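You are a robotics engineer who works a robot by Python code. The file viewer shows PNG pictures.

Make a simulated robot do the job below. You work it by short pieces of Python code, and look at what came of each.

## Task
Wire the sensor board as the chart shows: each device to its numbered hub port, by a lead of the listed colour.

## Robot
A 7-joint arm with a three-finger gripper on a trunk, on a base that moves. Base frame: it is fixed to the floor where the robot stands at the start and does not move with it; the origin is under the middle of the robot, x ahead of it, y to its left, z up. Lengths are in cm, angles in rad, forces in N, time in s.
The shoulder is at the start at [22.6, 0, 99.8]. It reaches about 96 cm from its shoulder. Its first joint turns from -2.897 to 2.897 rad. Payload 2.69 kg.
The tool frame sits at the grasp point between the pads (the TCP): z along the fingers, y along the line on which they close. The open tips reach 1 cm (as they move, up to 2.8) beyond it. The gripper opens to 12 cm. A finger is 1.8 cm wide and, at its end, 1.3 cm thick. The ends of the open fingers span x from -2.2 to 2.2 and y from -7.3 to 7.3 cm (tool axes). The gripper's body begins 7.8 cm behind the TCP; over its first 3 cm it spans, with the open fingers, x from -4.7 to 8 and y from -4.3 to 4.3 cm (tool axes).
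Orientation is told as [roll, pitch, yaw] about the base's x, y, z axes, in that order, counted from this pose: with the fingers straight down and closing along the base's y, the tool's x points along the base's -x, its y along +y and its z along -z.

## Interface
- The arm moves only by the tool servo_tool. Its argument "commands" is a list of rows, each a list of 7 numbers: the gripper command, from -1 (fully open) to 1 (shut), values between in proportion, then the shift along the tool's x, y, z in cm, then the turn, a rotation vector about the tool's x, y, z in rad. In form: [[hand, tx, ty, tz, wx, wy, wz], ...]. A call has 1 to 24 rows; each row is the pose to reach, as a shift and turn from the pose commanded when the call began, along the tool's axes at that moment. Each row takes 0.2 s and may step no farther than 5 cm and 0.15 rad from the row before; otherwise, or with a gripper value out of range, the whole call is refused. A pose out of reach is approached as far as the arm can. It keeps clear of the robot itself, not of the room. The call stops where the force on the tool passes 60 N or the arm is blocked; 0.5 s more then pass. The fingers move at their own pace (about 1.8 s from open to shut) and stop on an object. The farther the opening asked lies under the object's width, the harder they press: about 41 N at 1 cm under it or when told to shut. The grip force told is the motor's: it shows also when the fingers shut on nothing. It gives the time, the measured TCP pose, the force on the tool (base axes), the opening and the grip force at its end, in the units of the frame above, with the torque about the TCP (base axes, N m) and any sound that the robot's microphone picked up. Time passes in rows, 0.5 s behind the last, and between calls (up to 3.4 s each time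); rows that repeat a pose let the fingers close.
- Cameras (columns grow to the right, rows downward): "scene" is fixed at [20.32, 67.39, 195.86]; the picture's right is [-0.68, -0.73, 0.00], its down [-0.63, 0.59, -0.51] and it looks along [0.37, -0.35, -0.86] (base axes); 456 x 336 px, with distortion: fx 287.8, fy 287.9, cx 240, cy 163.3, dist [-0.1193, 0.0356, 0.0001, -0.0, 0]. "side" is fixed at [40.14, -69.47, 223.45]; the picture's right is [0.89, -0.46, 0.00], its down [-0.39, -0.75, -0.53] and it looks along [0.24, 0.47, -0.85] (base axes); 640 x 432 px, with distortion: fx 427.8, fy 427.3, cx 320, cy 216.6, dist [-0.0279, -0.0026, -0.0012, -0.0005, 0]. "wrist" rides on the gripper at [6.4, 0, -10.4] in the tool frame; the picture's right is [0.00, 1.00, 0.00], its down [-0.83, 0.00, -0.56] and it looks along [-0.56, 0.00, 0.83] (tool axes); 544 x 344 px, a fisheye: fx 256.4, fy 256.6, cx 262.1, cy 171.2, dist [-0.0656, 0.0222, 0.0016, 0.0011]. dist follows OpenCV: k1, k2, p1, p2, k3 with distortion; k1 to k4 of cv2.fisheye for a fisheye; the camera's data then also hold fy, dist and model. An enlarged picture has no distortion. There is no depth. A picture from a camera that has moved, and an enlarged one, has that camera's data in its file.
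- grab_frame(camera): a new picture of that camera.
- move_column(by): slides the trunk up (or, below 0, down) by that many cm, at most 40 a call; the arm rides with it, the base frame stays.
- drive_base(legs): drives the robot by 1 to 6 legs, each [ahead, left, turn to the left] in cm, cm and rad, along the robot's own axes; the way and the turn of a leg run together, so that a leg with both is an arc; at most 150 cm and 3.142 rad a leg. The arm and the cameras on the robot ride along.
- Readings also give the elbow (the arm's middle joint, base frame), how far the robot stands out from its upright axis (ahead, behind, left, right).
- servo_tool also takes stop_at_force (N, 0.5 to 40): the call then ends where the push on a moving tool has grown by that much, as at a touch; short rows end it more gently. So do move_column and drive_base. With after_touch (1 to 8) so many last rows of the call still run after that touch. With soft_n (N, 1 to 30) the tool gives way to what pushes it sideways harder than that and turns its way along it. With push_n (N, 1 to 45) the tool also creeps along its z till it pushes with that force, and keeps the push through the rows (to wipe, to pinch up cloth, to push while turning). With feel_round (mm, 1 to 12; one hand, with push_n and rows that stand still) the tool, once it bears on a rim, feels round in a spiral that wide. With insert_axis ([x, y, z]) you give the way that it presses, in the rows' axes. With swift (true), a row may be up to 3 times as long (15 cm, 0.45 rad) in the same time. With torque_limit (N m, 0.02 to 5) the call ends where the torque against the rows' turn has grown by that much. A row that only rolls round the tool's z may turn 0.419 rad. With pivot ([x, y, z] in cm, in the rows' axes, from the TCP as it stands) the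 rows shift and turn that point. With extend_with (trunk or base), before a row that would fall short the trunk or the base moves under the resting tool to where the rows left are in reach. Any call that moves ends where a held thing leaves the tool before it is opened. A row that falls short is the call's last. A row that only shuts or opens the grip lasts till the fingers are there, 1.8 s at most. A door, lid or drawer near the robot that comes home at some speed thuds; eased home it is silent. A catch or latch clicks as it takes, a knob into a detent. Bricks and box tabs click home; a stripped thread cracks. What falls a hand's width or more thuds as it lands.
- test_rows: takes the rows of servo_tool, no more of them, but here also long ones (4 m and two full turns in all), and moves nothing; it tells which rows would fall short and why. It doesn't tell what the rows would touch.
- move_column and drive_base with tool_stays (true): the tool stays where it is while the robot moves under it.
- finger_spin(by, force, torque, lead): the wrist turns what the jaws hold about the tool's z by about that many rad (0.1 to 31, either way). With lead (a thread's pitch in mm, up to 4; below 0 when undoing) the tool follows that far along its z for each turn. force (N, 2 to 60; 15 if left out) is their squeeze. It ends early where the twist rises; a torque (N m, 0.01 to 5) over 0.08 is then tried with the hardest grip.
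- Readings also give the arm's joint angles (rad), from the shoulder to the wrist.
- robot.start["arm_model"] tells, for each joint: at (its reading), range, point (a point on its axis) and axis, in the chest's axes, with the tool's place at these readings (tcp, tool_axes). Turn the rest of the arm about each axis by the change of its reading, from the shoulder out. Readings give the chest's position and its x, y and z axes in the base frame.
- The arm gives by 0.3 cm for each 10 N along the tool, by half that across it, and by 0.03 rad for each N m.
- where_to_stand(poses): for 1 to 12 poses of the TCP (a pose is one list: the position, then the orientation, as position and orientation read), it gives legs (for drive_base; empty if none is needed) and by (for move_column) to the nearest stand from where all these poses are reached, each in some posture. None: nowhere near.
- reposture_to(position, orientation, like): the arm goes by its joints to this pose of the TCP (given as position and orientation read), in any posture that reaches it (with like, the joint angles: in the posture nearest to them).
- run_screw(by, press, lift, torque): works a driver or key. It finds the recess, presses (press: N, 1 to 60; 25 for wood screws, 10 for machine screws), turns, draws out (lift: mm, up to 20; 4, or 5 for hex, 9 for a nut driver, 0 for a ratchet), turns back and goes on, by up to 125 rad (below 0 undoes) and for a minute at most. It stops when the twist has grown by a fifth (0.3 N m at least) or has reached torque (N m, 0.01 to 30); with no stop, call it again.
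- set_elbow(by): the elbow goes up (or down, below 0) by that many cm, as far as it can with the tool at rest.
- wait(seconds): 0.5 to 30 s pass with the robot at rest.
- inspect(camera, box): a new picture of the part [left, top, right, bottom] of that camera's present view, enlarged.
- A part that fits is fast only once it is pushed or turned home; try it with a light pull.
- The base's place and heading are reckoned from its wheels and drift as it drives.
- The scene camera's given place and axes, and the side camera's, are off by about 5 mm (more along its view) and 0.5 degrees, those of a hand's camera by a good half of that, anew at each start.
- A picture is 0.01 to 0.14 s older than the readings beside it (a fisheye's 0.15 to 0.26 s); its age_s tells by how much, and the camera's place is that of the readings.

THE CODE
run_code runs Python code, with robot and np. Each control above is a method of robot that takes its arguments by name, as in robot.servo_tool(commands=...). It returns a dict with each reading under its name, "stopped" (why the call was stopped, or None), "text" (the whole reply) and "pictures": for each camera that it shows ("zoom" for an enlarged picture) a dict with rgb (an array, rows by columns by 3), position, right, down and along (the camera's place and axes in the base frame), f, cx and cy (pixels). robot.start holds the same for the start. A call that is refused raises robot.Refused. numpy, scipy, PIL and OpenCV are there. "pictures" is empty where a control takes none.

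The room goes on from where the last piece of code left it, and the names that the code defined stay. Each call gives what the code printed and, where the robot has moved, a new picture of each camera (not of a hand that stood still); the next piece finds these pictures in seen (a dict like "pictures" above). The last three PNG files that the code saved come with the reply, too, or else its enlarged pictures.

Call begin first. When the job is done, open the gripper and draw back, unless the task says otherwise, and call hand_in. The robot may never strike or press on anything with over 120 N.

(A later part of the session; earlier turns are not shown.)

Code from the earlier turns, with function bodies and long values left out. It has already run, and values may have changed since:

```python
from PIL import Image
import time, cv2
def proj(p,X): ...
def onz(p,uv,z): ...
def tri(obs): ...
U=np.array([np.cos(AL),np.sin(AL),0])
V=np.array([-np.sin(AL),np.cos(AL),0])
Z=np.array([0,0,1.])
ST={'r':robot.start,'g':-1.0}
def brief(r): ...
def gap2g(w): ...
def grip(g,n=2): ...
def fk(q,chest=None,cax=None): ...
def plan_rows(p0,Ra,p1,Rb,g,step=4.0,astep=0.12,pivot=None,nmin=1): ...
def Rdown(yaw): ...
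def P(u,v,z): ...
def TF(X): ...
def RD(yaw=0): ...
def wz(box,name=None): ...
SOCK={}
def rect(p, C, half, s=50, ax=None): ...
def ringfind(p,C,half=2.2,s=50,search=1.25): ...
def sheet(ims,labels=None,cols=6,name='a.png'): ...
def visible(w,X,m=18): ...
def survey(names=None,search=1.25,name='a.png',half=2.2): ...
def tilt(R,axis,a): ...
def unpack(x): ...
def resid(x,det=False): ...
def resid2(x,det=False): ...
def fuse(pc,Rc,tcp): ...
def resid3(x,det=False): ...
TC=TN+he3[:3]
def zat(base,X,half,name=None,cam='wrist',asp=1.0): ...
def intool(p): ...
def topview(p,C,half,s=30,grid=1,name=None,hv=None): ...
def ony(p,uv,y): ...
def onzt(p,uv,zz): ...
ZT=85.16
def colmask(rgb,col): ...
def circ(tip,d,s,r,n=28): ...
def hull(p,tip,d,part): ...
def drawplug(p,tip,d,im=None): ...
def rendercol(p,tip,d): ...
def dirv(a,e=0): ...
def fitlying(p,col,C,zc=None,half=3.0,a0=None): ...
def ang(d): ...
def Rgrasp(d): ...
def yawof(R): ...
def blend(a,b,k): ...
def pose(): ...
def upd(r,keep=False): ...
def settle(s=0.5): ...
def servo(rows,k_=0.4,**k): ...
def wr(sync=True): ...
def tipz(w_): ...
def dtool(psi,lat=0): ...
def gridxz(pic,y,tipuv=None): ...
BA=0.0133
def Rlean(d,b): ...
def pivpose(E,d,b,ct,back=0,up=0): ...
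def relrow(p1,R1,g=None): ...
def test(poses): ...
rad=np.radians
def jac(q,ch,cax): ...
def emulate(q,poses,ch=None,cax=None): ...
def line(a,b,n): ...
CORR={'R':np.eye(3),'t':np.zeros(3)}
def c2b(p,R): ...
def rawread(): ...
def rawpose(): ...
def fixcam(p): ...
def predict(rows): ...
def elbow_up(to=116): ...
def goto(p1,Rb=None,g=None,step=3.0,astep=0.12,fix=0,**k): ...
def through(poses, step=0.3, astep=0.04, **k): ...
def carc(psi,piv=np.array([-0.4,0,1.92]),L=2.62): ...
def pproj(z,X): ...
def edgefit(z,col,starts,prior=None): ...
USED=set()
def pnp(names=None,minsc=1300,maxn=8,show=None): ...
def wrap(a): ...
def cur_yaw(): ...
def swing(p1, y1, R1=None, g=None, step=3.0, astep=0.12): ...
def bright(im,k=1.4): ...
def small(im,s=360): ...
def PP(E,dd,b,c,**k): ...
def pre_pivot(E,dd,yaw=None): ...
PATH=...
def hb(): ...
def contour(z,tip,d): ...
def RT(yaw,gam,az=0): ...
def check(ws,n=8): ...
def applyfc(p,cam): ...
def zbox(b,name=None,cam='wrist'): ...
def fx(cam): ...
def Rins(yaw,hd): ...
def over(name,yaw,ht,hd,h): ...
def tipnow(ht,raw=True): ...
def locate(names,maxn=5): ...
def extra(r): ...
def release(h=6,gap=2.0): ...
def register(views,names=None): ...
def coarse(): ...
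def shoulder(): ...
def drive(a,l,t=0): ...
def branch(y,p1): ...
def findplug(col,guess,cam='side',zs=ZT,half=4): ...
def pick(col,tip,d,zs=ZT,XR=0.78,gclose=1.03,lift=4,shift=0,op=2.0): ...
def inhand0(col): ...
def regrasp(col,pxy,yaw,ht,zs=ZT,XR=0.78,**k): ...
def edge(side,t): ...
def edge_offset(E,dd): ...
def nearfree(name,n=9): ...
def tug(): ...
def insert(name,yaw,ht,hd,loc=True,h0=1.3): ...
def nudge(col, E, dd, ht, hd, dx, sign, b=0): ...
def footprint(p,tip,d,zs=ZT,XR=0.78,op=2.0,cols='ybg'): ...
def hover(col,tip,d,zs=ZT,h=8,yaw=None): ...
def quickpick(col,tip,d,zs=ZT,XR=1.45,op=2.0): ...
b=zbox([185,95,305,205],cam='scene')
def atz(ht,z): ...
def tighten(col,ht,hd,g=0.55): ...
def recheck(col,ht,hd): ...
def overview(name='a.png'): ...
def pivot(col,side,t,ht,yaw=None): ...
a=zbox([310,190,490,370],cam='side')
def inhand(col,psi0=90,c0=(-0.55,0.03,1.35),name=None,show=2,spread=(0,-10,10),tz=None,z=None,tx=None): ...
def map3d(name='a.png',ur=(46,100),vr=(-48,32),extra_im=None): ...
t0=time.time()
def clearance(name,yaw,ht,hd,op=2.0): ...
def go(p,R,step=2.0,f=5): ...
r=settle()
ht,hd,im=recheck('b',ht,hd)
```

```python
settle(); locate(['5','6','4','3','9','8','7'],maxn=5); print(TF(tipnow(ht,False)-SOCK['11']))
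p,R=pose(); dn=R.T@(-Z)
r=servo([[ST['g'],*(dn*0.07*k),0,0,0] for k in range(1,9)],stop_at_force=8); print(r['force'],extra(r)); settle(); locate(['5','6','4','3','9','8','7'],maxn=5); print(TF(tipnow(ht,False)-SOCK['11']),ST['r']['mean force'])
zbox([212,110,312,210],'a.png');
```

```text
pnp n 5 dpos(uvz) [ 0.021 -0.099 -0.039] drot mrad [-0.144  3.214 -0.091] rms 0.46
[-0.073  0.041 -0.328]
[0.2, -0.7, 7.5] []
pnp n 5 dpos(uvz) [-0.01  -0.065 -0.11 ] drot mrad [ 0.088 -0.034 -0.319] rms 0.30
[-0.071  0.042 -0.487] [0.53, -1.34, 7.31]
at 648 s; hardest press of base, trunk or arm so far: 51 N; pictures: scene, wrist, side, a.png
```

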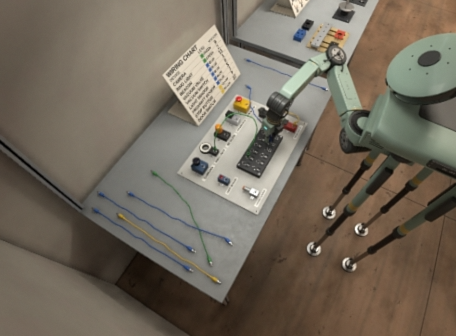

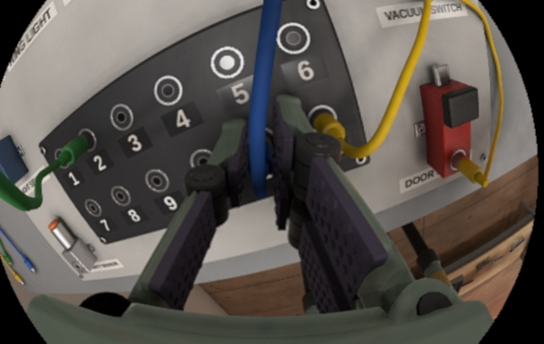

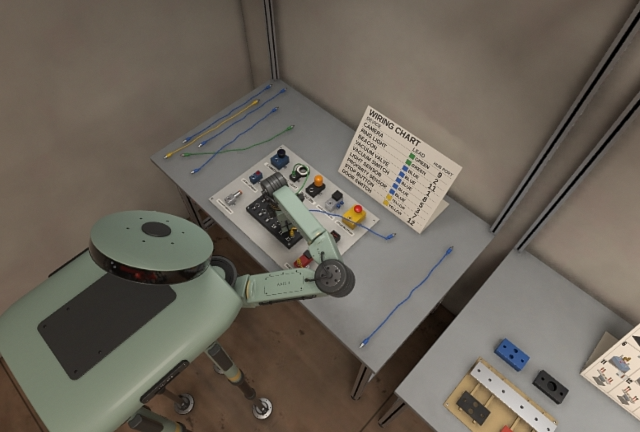

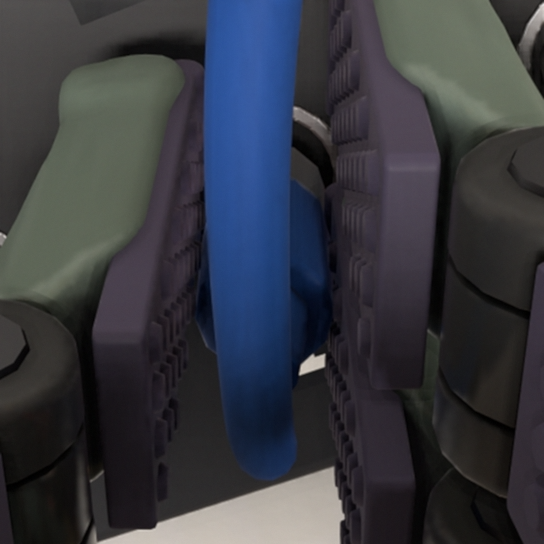

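```python
def seat(name,ht,fmax=17):
    e=TF(tipnow(ht)-SOCK[name]); f0=max(ST['r']['force'][2],0); snap=False
    p,R=pose(); dn=R.T@(-Z); n=int(np.ceil((1.0+e[2]+0.75-f0*0.043)/0.08))
    r=servo([[ST['g'],*(dn*0.08*k),0,0,0] for k in range(1,n+1)],stop_at_force=fmax-f0); snap|=any('snap' in l for l in extra(r)); r=settle()
    e=TF(tipnow(ht)-SOCK[name]); print('pushed',r['mean force'],e,'snap',snap)
    if not snap: zbox([192,90,332,230],'a.png'); raise RuntimeError('no snap')
    tug(); USED.add(name)
def insert(name,yaw,ht,hd,loc=True,h0=1.3):
    r=goto(*over(name,yaw,ht,hd,h0),step=1,stop_at_force=5); settle()
    if r['stopped']: raise RuntimeError('felt %s'%r['force'])
    if loc:
        o=locate(nearfree(name,14),maxn=4)
        if o is not None and np.linalg.norm(o[0][:3])>0.45: raise RuntimeError('locate is far off')
    else: wr()
    goto(*over(name,yaw,ht,hd,0.4),k_=0)
    p,R=pose(); dn=R.T@(-Z)
    r=servo([[ST['g'],*(dn*0.1*k),0,0,0] for k in range(1,14)],stop_at_force=4.5); e=TF(tipnow(ht)-SOCK[name]); print('first stop',r['force'],e,extra(r)[:-1])
    if e[2]>-0.22: zbox([192,90,332,230],'a.png'); raise RuntimeError('not in the hole')
    seat(name,ht)
seat('11',ht); release(12)
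go(P(62,-22,109),RD(-3.4)); goto(P(70,-44,106),RD(-2.5),g=gap2g(3.5)); settle()
a=zbox([235,170,455,350],cam='side'); b=zbox([215,50,335,180],cam='scene'); sheet([a['rgb'],small(b['rgb'],435)])
```

```text
>> heard: snap
pushed [1.2, -0.88, -0.37] [-0.101  0.09  -1.001] snap True
tug [0.45, -3.68, -4.86] []
released [-0.3, 0.1, -0.8] None
at 666 s; hardest press of base, trunk or arm so far: 51 N; pictures: scene, wrist, side, a.png
```

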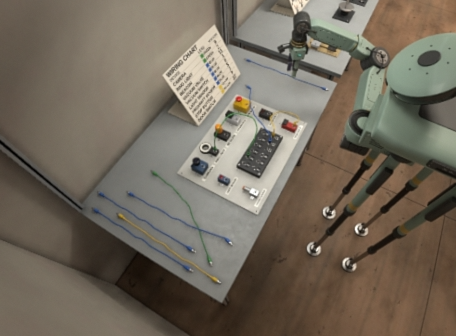

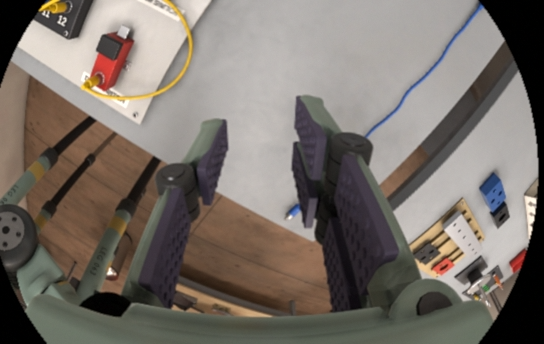

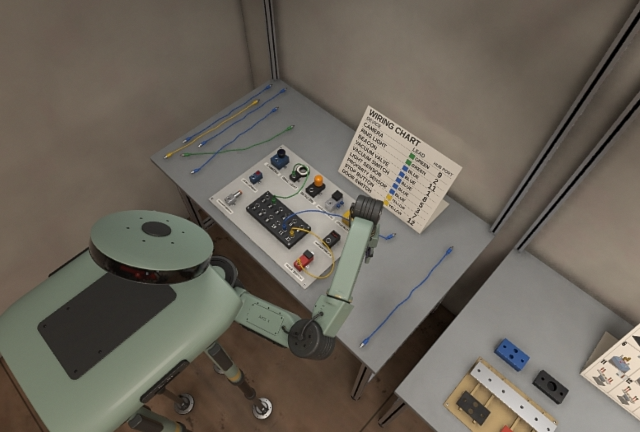

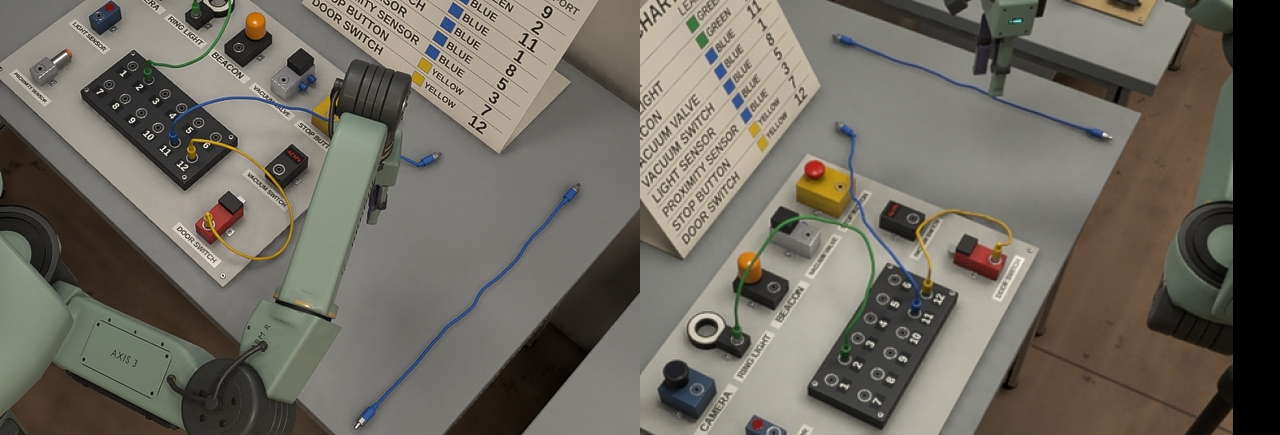

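```python
S0=applyfc(dict(robot.start['pictures']['side']),'side'); C0=applyfc(dict(robot.start['pictures']['scene']),'scene')
print('front right',TF(onz(a,(499,153),ZT)),'back right',TF(onz(a,(569,86),ZT)))
for n,p1_,p2_ in [('top L',(368,105.5),(163,75)),('top R',(462,167),(215,25)),('bot L',(338,172),(197,127))]:
    X,e=tri([(S0,p1_),(C0,p2_)]); print(n,TF(X),e)
tip,d=findplug('b',onz(a,(428,160),ZT+.65))
```

```text
front right [100.905 -48.124  85.16 ] back right [118.96  -48.331  85.16 ]
top L [114.763  -6.337 111.801] [0.006, 0.006]
top R [115.156 -47.969 111.733] [0.252, 0.252]
bot L [100.788  -6.036  84.606] [0.216, 0.216]
find [ 94.197 -42.027  85.81 ] -0.27 0.85
at 666 s; hardest press of base, trunk or arm so far: 51 N; pictures: 1113_zoom.png
```

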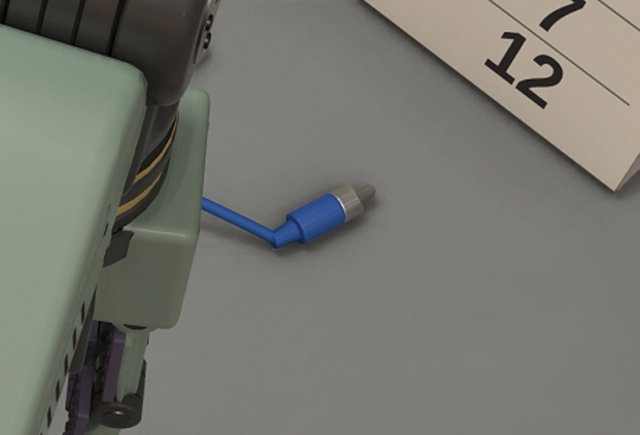

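```python
def getplug(col,tip,d,spot=None,yaw=None,XR=0.9,hyaw=None):
    tip,d,q,im0=hover(col,tip,d,yaw=hyaw)
    if q<0.75: Image.fromarray(im0).save('a.png'); raise RuntimeError('poor hover fit')
    w=wr(); z=zat(w,tip-2.5*d,4.5); fp=footprint(z,tip,d,XR=XR)
    if fp['front']>0.03 or fp['thumb']>0.03: Image.fromarray(im0).save('a.png'); raise RuntimeError('blocked %s'%fp)
    if fp['rear']>0.03:
        if spot is None: Image.fromarray(im0).save('a.png'); raise RuntimeError('rear blocked')
        ht=quickpick(col,tip,d); im1=regrasp(col,spot,yaw,ht,XR=XR)
    else: im1=pick(col,tip,d,XR=XR)
    settle(); ht,hd,im2=inhand0(col); sheet([small(i,260) for i in (im0,im1,im2)]); return ht,hd
ht,hd=getplug('b',tip,d,P(87,-43,0),-1.0)
```

```text
hover [ 94.231 -41.944  85.81 ] -0.265 0.91 {'rear': 0.05, 'front': 0.0, 'thumb': 0.0} q7 -2.585
touch at 2.70 [0.6, -0.3, 0.6] True
 at table: ex 0.22 ey 0.11 dang 0.00 q 0.91
 at table: ex -0.00 ey 0.01 dang -0.00 q 0.91
closed 1.29 11.1 [0.6, 0.3, 2.1]
lifted 1.29 10.8 [-0.4, 1.0, 0.8]
  flat fit 40.5 c [-0.043  0.002  1.994] psi -0.0 tip [-2.743  0.007  1.992]
at 686 s; hardest press of base, trunk or arm so far: 51 N; pictures: scene, wrist, side, a.png
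```

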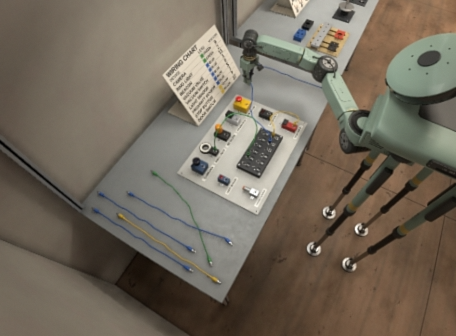

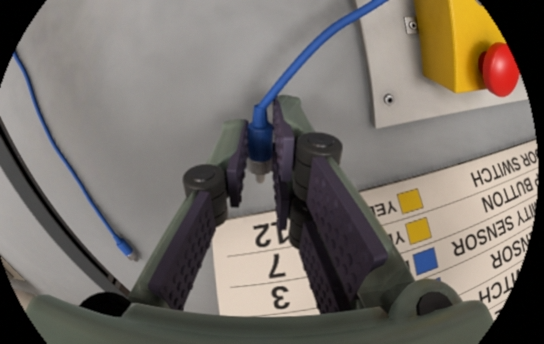

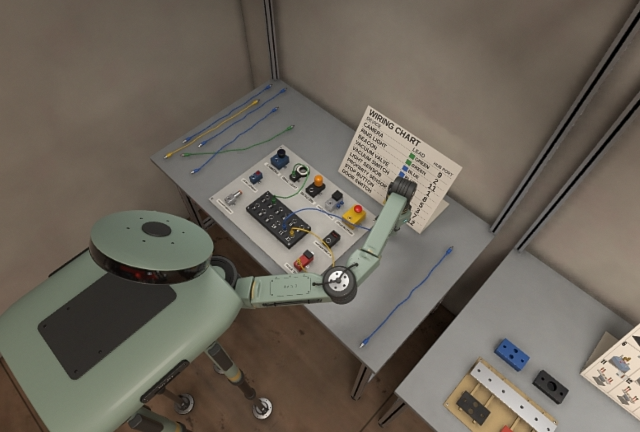

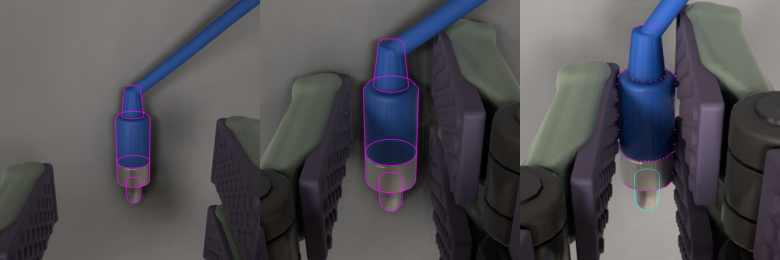

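```python
goto(P(86,-44,94),RD(-1.3),step=2); goto(P(80,-44,95),RD(-2.6),step=2); goto(P(77,-41,95),RD(-3.8),step=2)
ht,hd=pivot('b','R',78.3,ht,yaw=-4.71+BA)
ht,hd,im=tighten('b',ht,hd)
```

```text
edge off 0.17 strength 0.15 elbow 117.26
  fit 27.9 c [-0.095  0.054  1.704] psi 53.4 lat 1.3 tip [-1.704  0.114  3.872]
xe -0.61 target 84 dx 0.76
forces [[3.9, -5.0, -1.7], [2.9, -7.4, 0.4], [1.8, -4.7, 0.5], [0.8, -4.9, 1.6]] 1.29 12.5
  fit 30.9 c [-0.496  0.02   1.461] psi 78.2 lat 0.3 tip [-1.048  0.035  4.104]
  fit 30.8 c [-0.511  0.018  1.479] psi 78.2 lat 0.5 tip [-1.061  0.043  4.122]
gap 1.29 24.5
at 715 s; hardest press of base, trunk or arm so far: 51 N; pictures: scene, wrist, side, a.png
```

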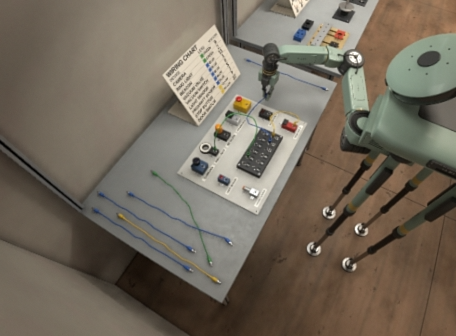

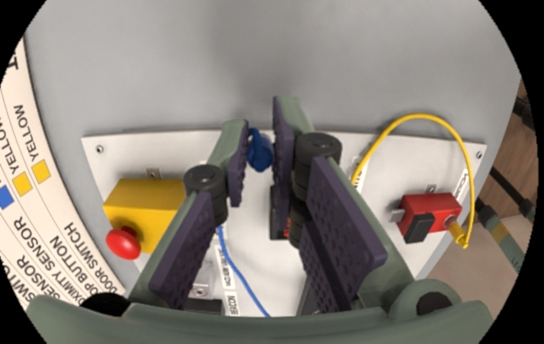

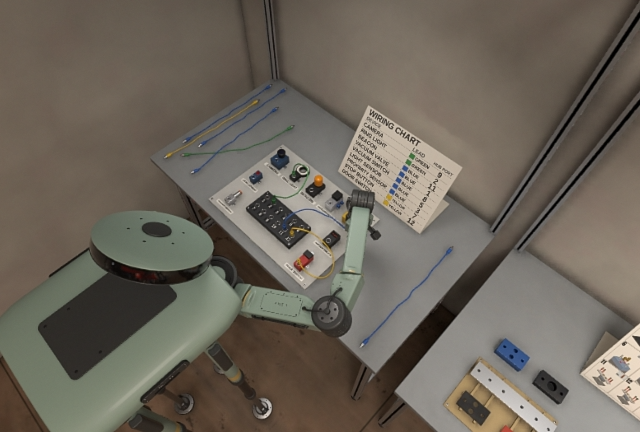

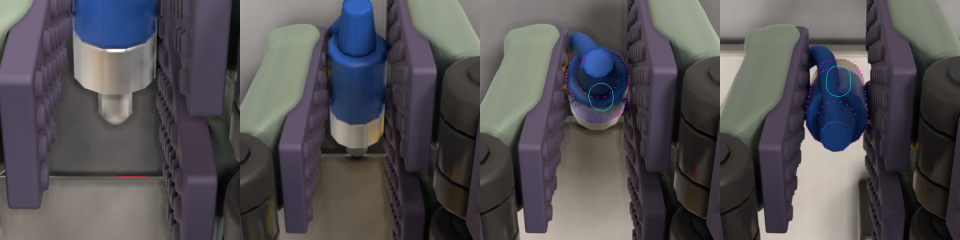

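```python
go(P(80,-40,99),RD(-4.2)); go(P(84,-38,103),RD(-3.0)); go(P(86,-36,104),RD(-1.9)); settle()
ht2,hd2,im=recheck('b',ht,hd)
s=fx('side'); a=zat(s,pose()[0]-Z*4,14,cam='side'); s=fx('scene'); b=zat(s,pose()[0]-Z*4,12,cam='scene'); sheet([small(im,400),small(a['rgb'],400),small(b['rgb'],400)])
```

```text
fit 31.3 c [-0.49   0.018  1.455] psi 78.5 lat 0.1 tip [-1.027  0.023  4.101]
gap 1.29 23.9
at 724 s; hardest press of base, trunk or arm so far: 51 N; pictures: scene, wrist, side, a.png
```

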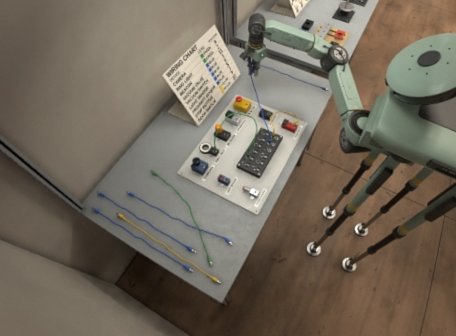

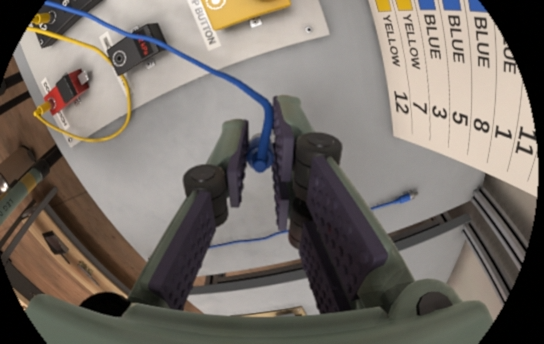

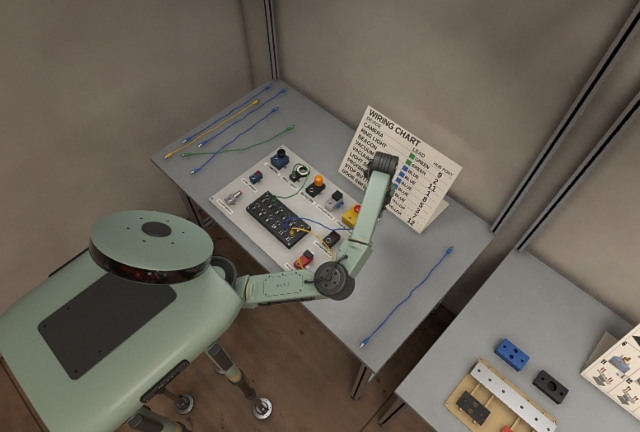

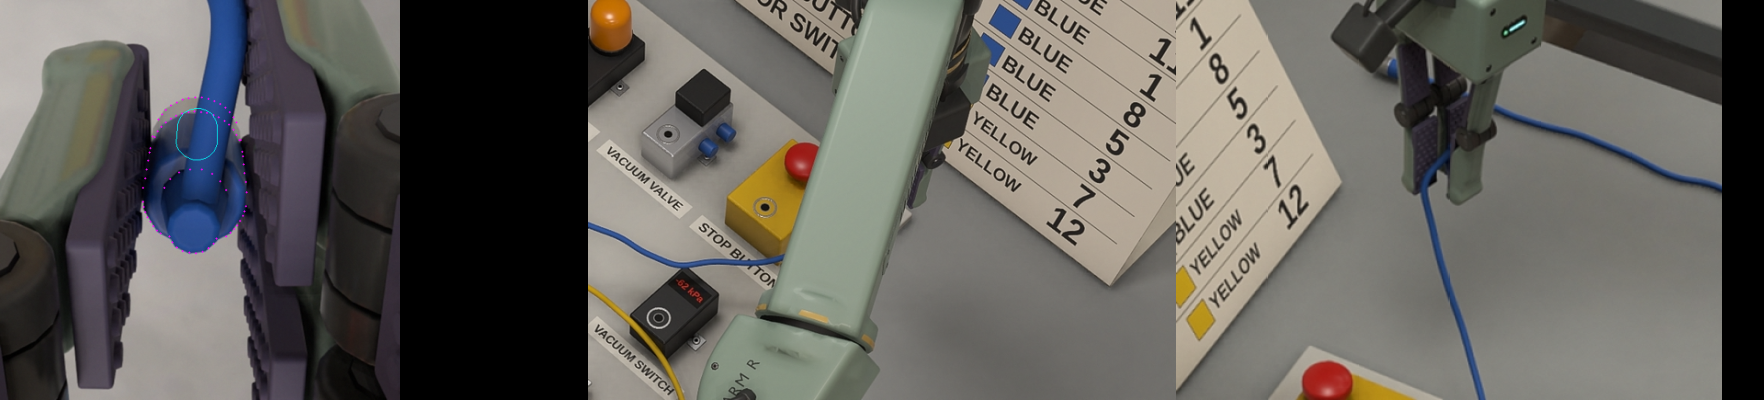

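```python
ht,hd=ht2,hd2
go(P(85,-30,103),RD(-0.7)); go(P(84,-21,100),RD(0.3)); go(P(84.3,-13,97),RD(0.55)); go(*over('beacon',0.6,ht,hd,2.5),step=1.2); r=settle(); print(r['mean force'],r['joint angles'])
ht,hd,im=recheck('b',ht,hd)
b=zbox([195,95,305,195],cam='scene'); sheet([small(im,334),b['rgb']])
```

```text
[-0.06, 0.29, -0.24] [0.396, 1.836, -1.492, 1.318, -1.257, 1.89, -2.763]
  fit 32.9 c [-0.497  0.033  1.452] psi 78.7 lat -0.0 tip [-1.026  0.033  4.1  ]
gap 1.29 24.2
at 739 s; hardest press of base, trunk or arm so far: 51 N; pictures: scene, wrist, side, a.png
```

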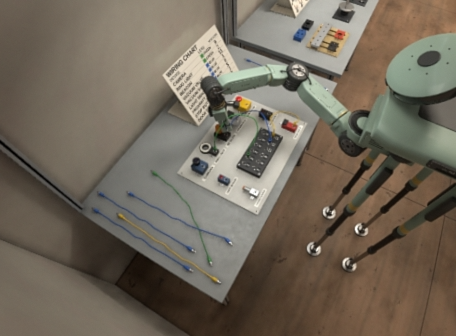

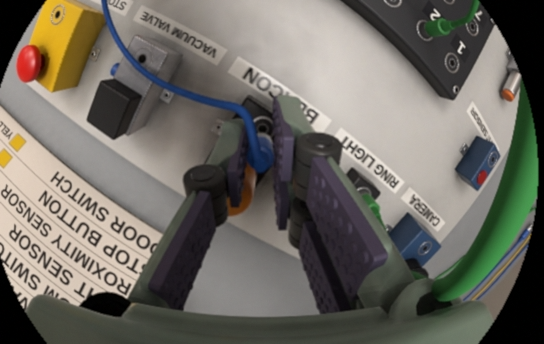

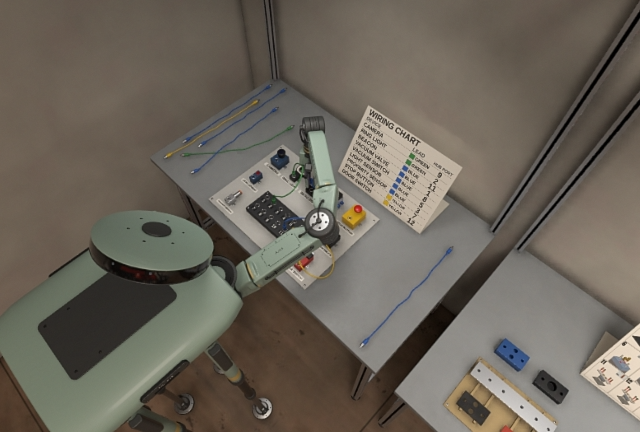

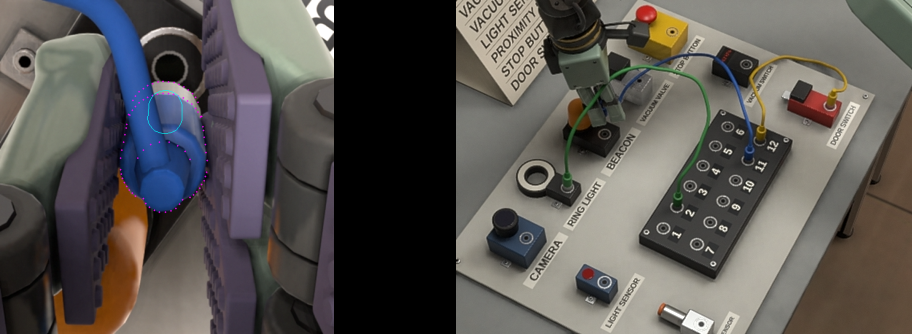

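```python
def nearfree(name,n=9):
    c=[k for k in SOCK if k not in USED and k!=name]; c.sort(key=lambda k:np.linalg.norm(SOCK[k]-SOCK[name])); return c[:n]
insert('beacon',0.6,ht,hd); release(7)
go(P(84,-16,106),RD(0.4)); go(P(78,-30,110),RD(-0.3)); goto(P(62,-54,104),RD(-2.9),g=gap2g(3.5)); settle(); overview()
```

```text
pnp n 4 dpos(uvz) [-0.076 -0.164  0.026] drot mrad [0.006 0.187 0.198] rms 0.43
first stop [0.1, -0.2, -0.6] [ 0.009 -0.068 -0.466] []
  >> heard: snap
pushed [0.65, -0.22, 12.47] [-0.167  0.035 -0.925] snap True
tug [0.5, -0.24, -0.38] []
released [-0.4, 0.0, 0.3] None
at 770 s; hardest press of base, trunk or arm so far: 51 N; pictures: scene, wrist, side, a.png
```

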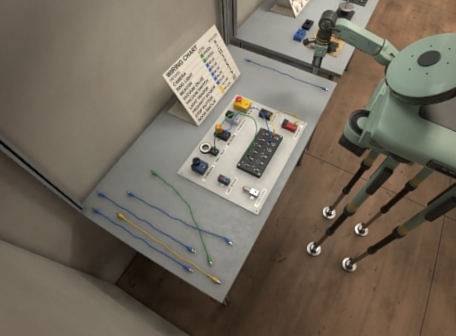

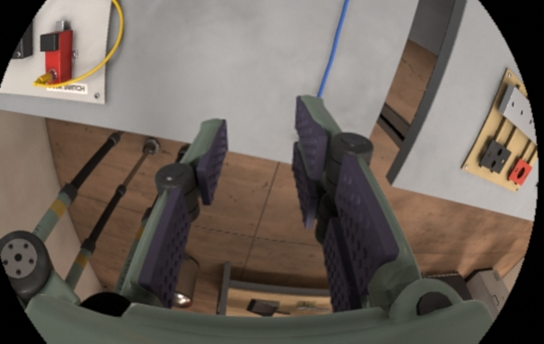

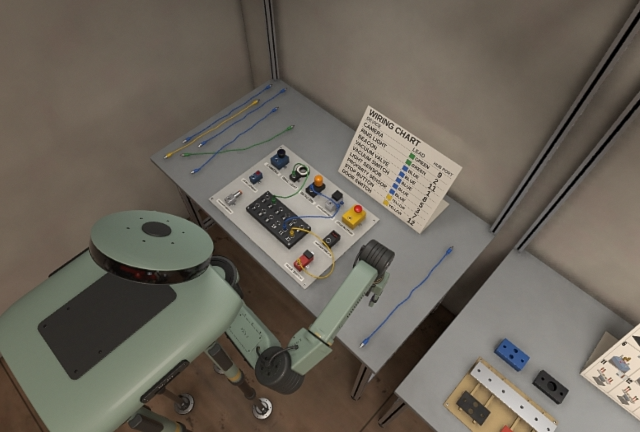

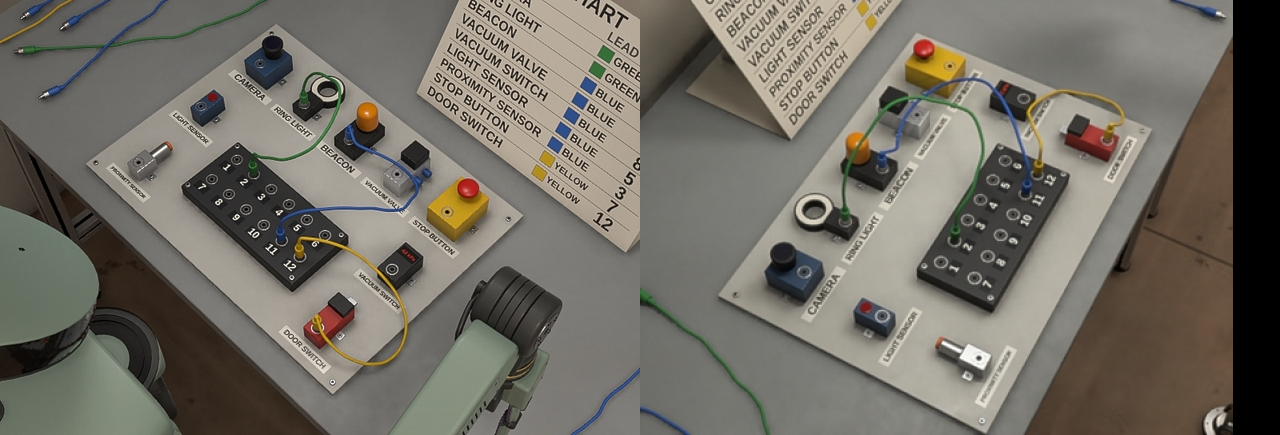

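```python
tip,d=findplug('b',P(55.5,-61,0))
ht,hd=getplug('b',tip,d)
goto(P(57,-54,98),RD(-3.2),step=2); goto(P(55,-46,108),RD(-3.3),step=2)
goto(P(66,-46,104),RD(-3.7),step=2); goto(P(75,-43,96),RD(-4.3),step=2)
ht,hd=pivot('b','R',78.3,ht,yaw=-4.71+BA)
ht,hd,im=tighten('b',ht,hd)
```

```text
find [ 53.182 -60.978  85.81 ] -3.13 0.9
hover [ 53.176 -60.92   85.81 ] -3.13 0.9 {'rear': 0.0, 'front': 0.0, 'thumb': 0.0} q7 -0.07
touch at 2.63 [0.2, 0.2, 0.5] True
 at table: ex 0.10 ey 0.08 dang 0.01 q 0.94
 at table: ex -0.04 ey 0.04 dang 0.00 q 0.94
closed 1.26 8.9 [-0.8, 0.7, -0.1]
lifted 1.26 8.6 [0.8, -0.3, 0.5]
  flat fit 41.4 c [-0.077  0.007  1.984] psi 1.5 tip [-2.776  0.012  2.056]
edge off 0.09 strength 0.16 elbow 118.17
  fit 34.4 c [-0.153  0.025  1.566] psi 59.3 lat 0.6 tip [-1.53   0.052  3.888]
xe -0.65 target 83 dx 0.55
forces [[1.5, -6.3, 0.0], [1.4, -5.6, 0.0], [1.5, -4.2, 0.1], [0.4, -3.8, 0.0]] 1.26 10.1
  fit 32.9 c [-0.673  0.021  1.419] psi 77.3 lat 0.0 tip [-1.265  0.021  4.053]
  fit 32.4 c [-0.658  0.02   1.39 ] psi 77.2 lat -0.2 tip [-1.257  0.01   4.022]
gap 1.26 22.5
at 818 s; hardest press of base, trunk or arm so far: 51 N; pictures: scene, wrist, side, a.png
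```

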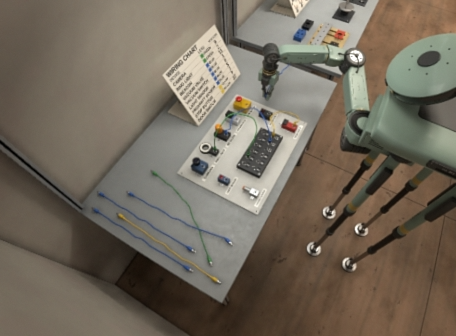

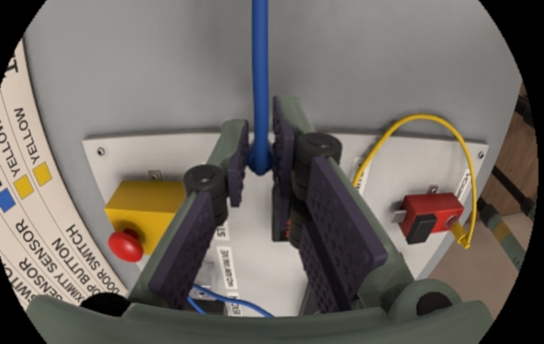

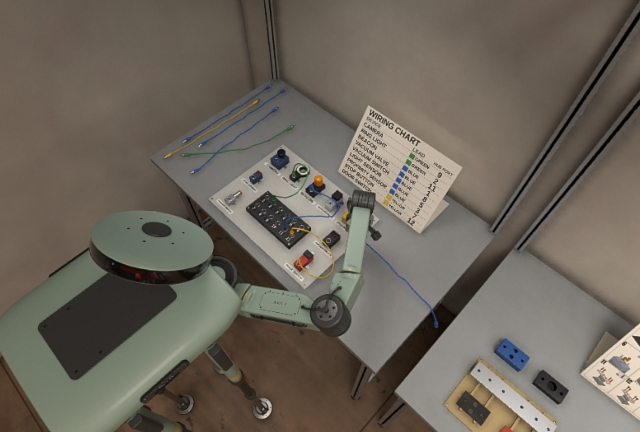

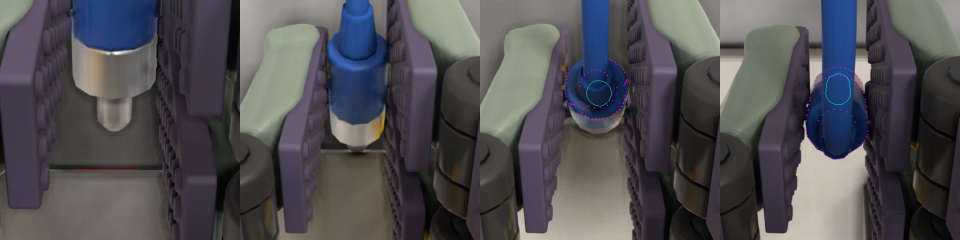

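```python
go(P(78,-38,106),RD(-4.6),f=3); go(P(76,-31,113),RD(-4.5),f=3); settle()
a=zbox([290,190,470,360],cam='side'); 
ht,hd,im=recheck('b',ht,hd); sheet([small(im,435),a['rgb']])
```

```text
fit 30.1 c [-0.618  0.023  1.334] psi 77.1 lat -0.1 tip [-1.219  0.017  3.966]
gap 1.26 23.4
at 830 s; hardest press of base, trunk or arm so far: 51 N; pictures: scene, wrist, side, a.png
```

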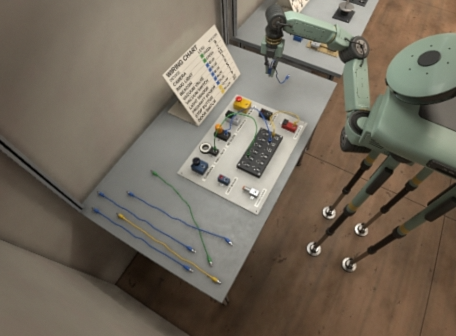

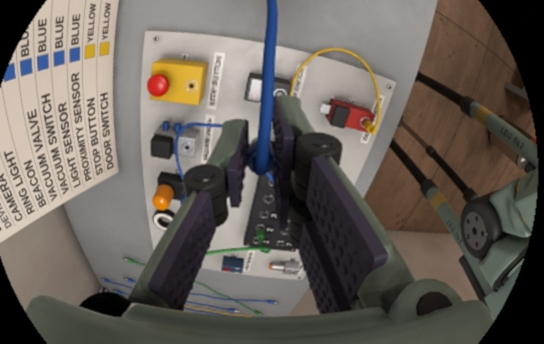

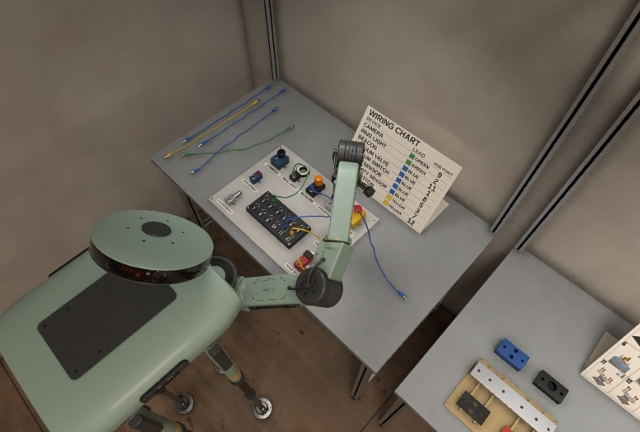

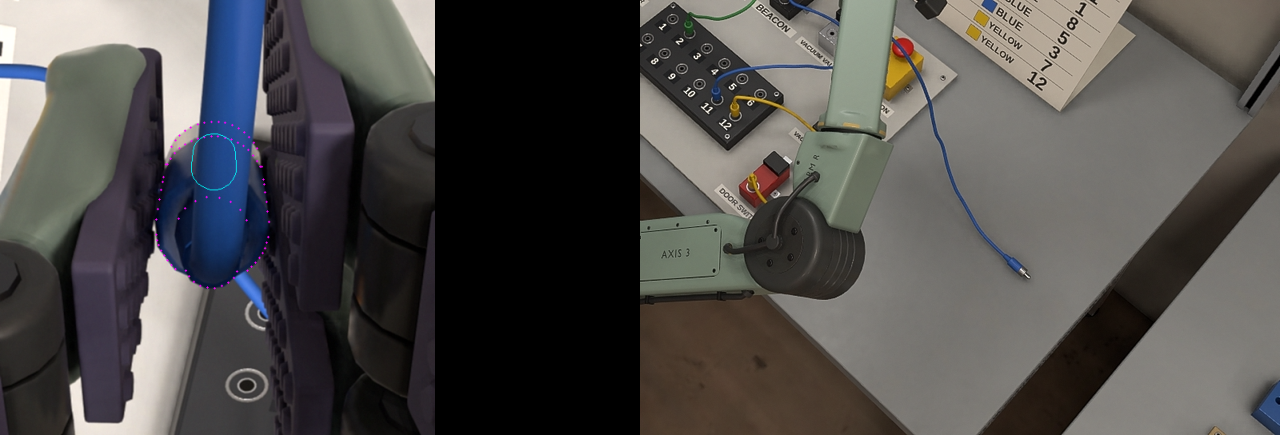

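```python
ht=atz(ht,4.05)
go(P(78,-30,106),RD(-3.2)); go(*over('vac',-3.2,ht+Rins(-3.2,hd).T@(-U*3),hd,4),step=1.5); go(*over('vac',-3.2,ht+Rins(-3.2,hd).T@(-U*3),hd,1.3),step=1.5); go(*over('vac',-3.2,ht,hd,1.3),step=1); settle()
ht2,hd2,im=recheck('b',ht,hd)
a=zbox([290,190,470,360],cam='side'); s=fx('scene'); b=zat(s,SOCK['vac']+Z*2,8,cam='scene'); sheet([small(im,334),small(a['rgb'],334),b['rgb']])
```

```text
fit 32.0 c [-0.679  0.067  1.358] psi 79.9 lat -3.2 tip [-1.153 -0.084  4.011]
gap 1.26 23.2
at 847 s; hardest press of base, trunk or arm so far: 51 N; pictures: scene, wrist, side, a.png
```

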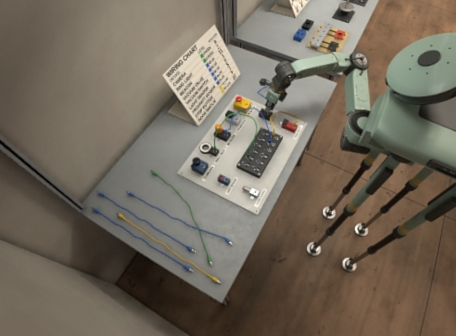

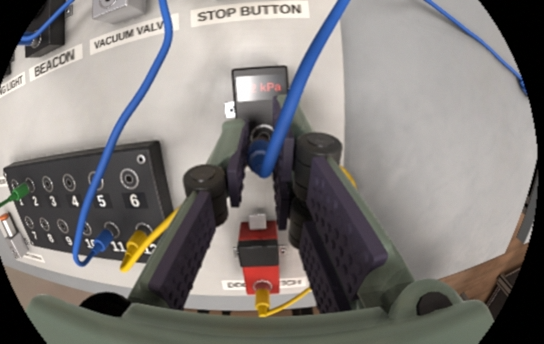

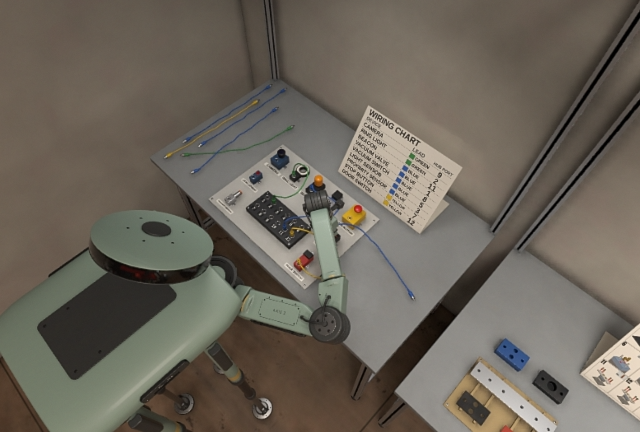

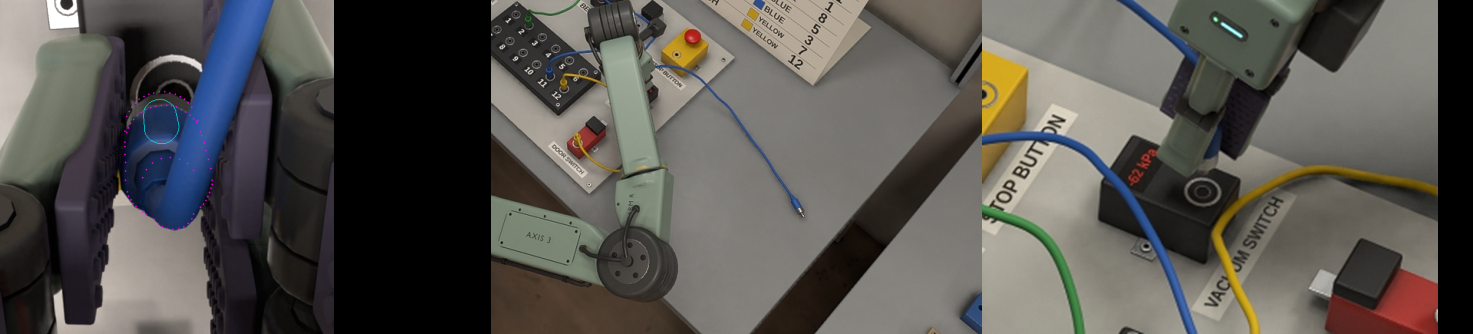

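```python
print(ht,hd)
insert('vac',-3.2,ht,hd); release(10)
go(P(72,-42,105),RD(-2.6)); settle()
a=zbox([290,190,470,360],cam='side'); sheet([a['rgb']])
tip,d=findplug('b',P(76,-63,0),half=5)
```

```text
[-1.263  0.016  4.05 ] [-0.223 -0.002  0.975]
pnp n 4 dpos(uvz) [ 0.065 -0.157 -0.008] drot mrad [-0.497  0.156  0.47 ] rms 0.08
first stop [-0.4, 1.5, -2.7] [-0.131 -0.036 -0.47 ] []
  >> heard: snap
pushed [1.09, 3.01, 13.94] [-0.187 -0.104 -1.14 ] snap True
tug [-2.93, 3.35, -2.74] []
released [-0.1, 0.3, 0.3] None
find [ 78.214 -63.714  85.81 ] -1.93 0.88
at 870 s; hardest press of base, trunk or arm so far: 51 N; pictures: scene, wrist, side, a.png
```

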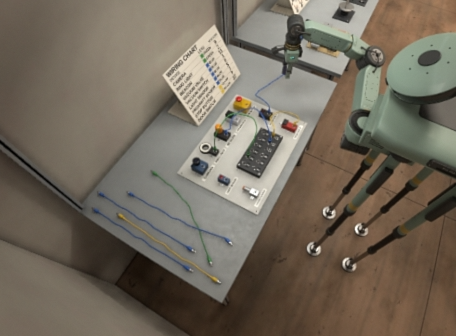

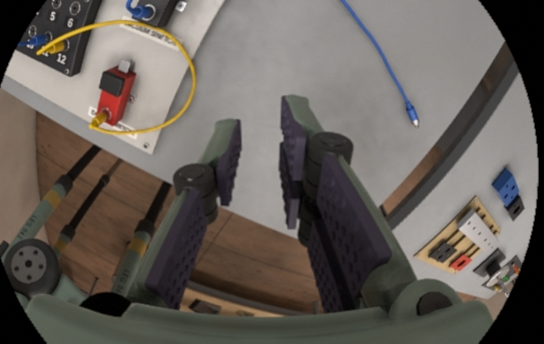

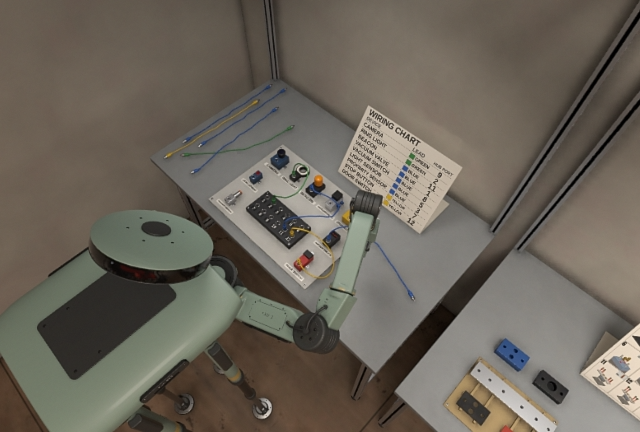

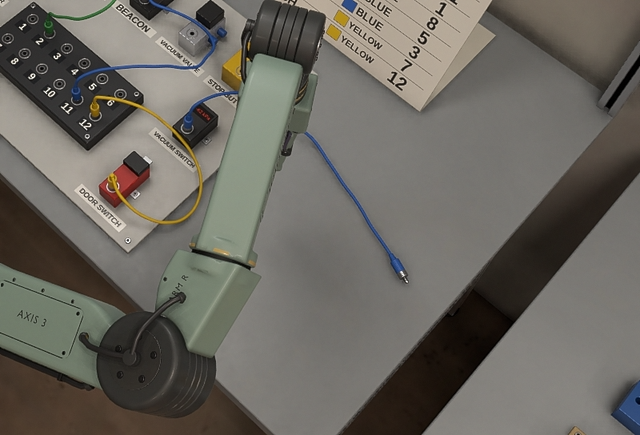

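```python
CORR['t']=CORR['t']-0.08*V-0.02*U; ST['est']=rawpose()
ht,hd=getplug('b',tip,d)
E,dd=edge('F',-5)
ws=[(P(70,-52,103),RD(-2.0)),(P(58,-34,108),RD(-1.6)),(P(52,-14,104),RD(-0.8)),(P(50,-5,98),RD(0))]
check(ws+[PP(E,dd,*PATH[0],back=1,up=2.5),PP(E,dd,*PATH[0]),PP(E,dd,*PATH[-1])]); print(test(ws))
```

```text
hover [ 78.148 -63.659  85.81 ] -1.936 0.91 {'rear': 0.0, 'front': 0.0, 'thumb': 0.0} q7 -1.272
touch at 2.65 [0.7, 0.1, -0.3] True
 at table: ex -0.03 ey -0.04 dang 0.00 q 0.93
closed 1.28 8.2 [0.3, -0.5, 1.0]
lifted 1.28 8.2 [0.6, 0.5, 0.1]
  flat fit 40.4 c [-0.045 -0.004  1.974] psi 0.8 tip [-2.745 -0.006  2.01 ]
0 q [ 1.56  1.87 -1.22  1.66 -1.23  1.88 -0.93] elb [ 36. -56. 115.] minz 110 err 0.00 wrist [ 70. -52. 127.]
1 q [ 1.66  1.93 -0.86  2.15 -0.85  1.9  -0.78] elb [ 32. -55. 118.] minz 115 err 0.00 wrist [ 58. -34. 132.]
2 q [ 1.18  2.06 -0.79  2.4  -0.68  1.65 -0.87] elb [ 46. -49. 122.] minz 118 err 0.00 wrist [ 52. -14. 128.]
3 q [ 0.74  2.04 -1.01  2.45 -0.86  1.52 -1.29] elb [ 57. -40. 121.] minz 121 err 0.00 wrist [ 50.  -5. 122.]
4 q [ 0.65  1.67 -1.49  2.12 -0.66  1.65 -1.62] elb [ 63. -40. 107.] minz 107 err 0.00 wrist [ 69.  -5. 108.]
5 q [ 0.64  1.64 -1.54  2.09 -0.72  1.65 -1.66] elb [ 63. -40. 105.] minz 105 err 0.00 wrist [ 70.  -5. 105.]
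6 q [ 0.7   1.95 -1.32  2.51 -1.15  1.41 -1.32] elb [ 60. -40. 117.] minz 107 err 0.00 wrist [ 53.  -5. 113.]
every row is in reach
at 885 s; hardest press of base, trunk or arm so far: 51 N; pictures: scene, wrist, side, a.png
```

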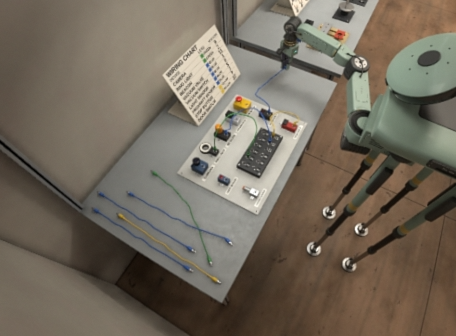

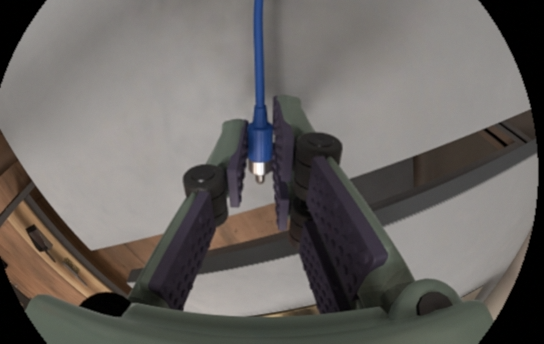

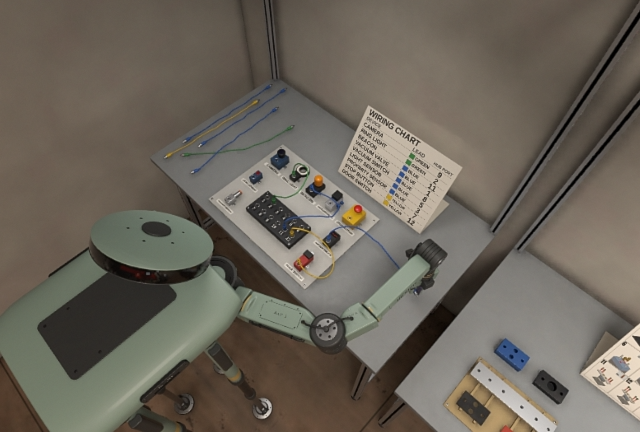

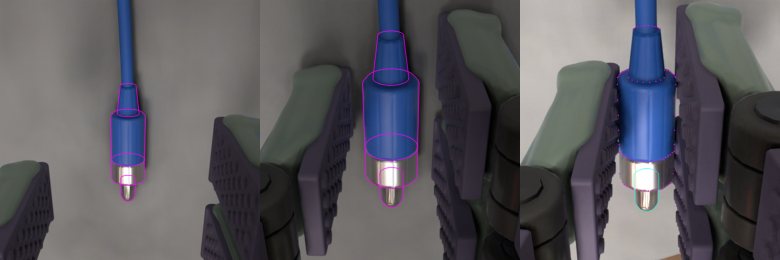

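```python
goto(P(80,-52,102),RD(-1.6),step=2); goto(P(79,-40,114),RD(-1.1),step=2); go(P(76,-27,117),RD(-0.4),f=3); go(P(64,-18,116),RD(0.2),f=3); go(P(54,-9,108),RD(0.3),f=3); go(P(50,-5,98),RD(0.1),f=3); settle(); print(ST['r']['joint angles'])
ht,hd,im=inhand0('b'); overview()
```

```text
[0.667, 1.934, -0.993, 2.443, -0.901, 1.627, -1.325]
  flat fit 42.6 c [-0.063  0.003  1.993] psi -0.2 tip [-2.763 -0.013  1.986]
at 914 s; hardest press of base, trunk or arm so far: 51 N; pictures: scene, wrist, side, a.png
```

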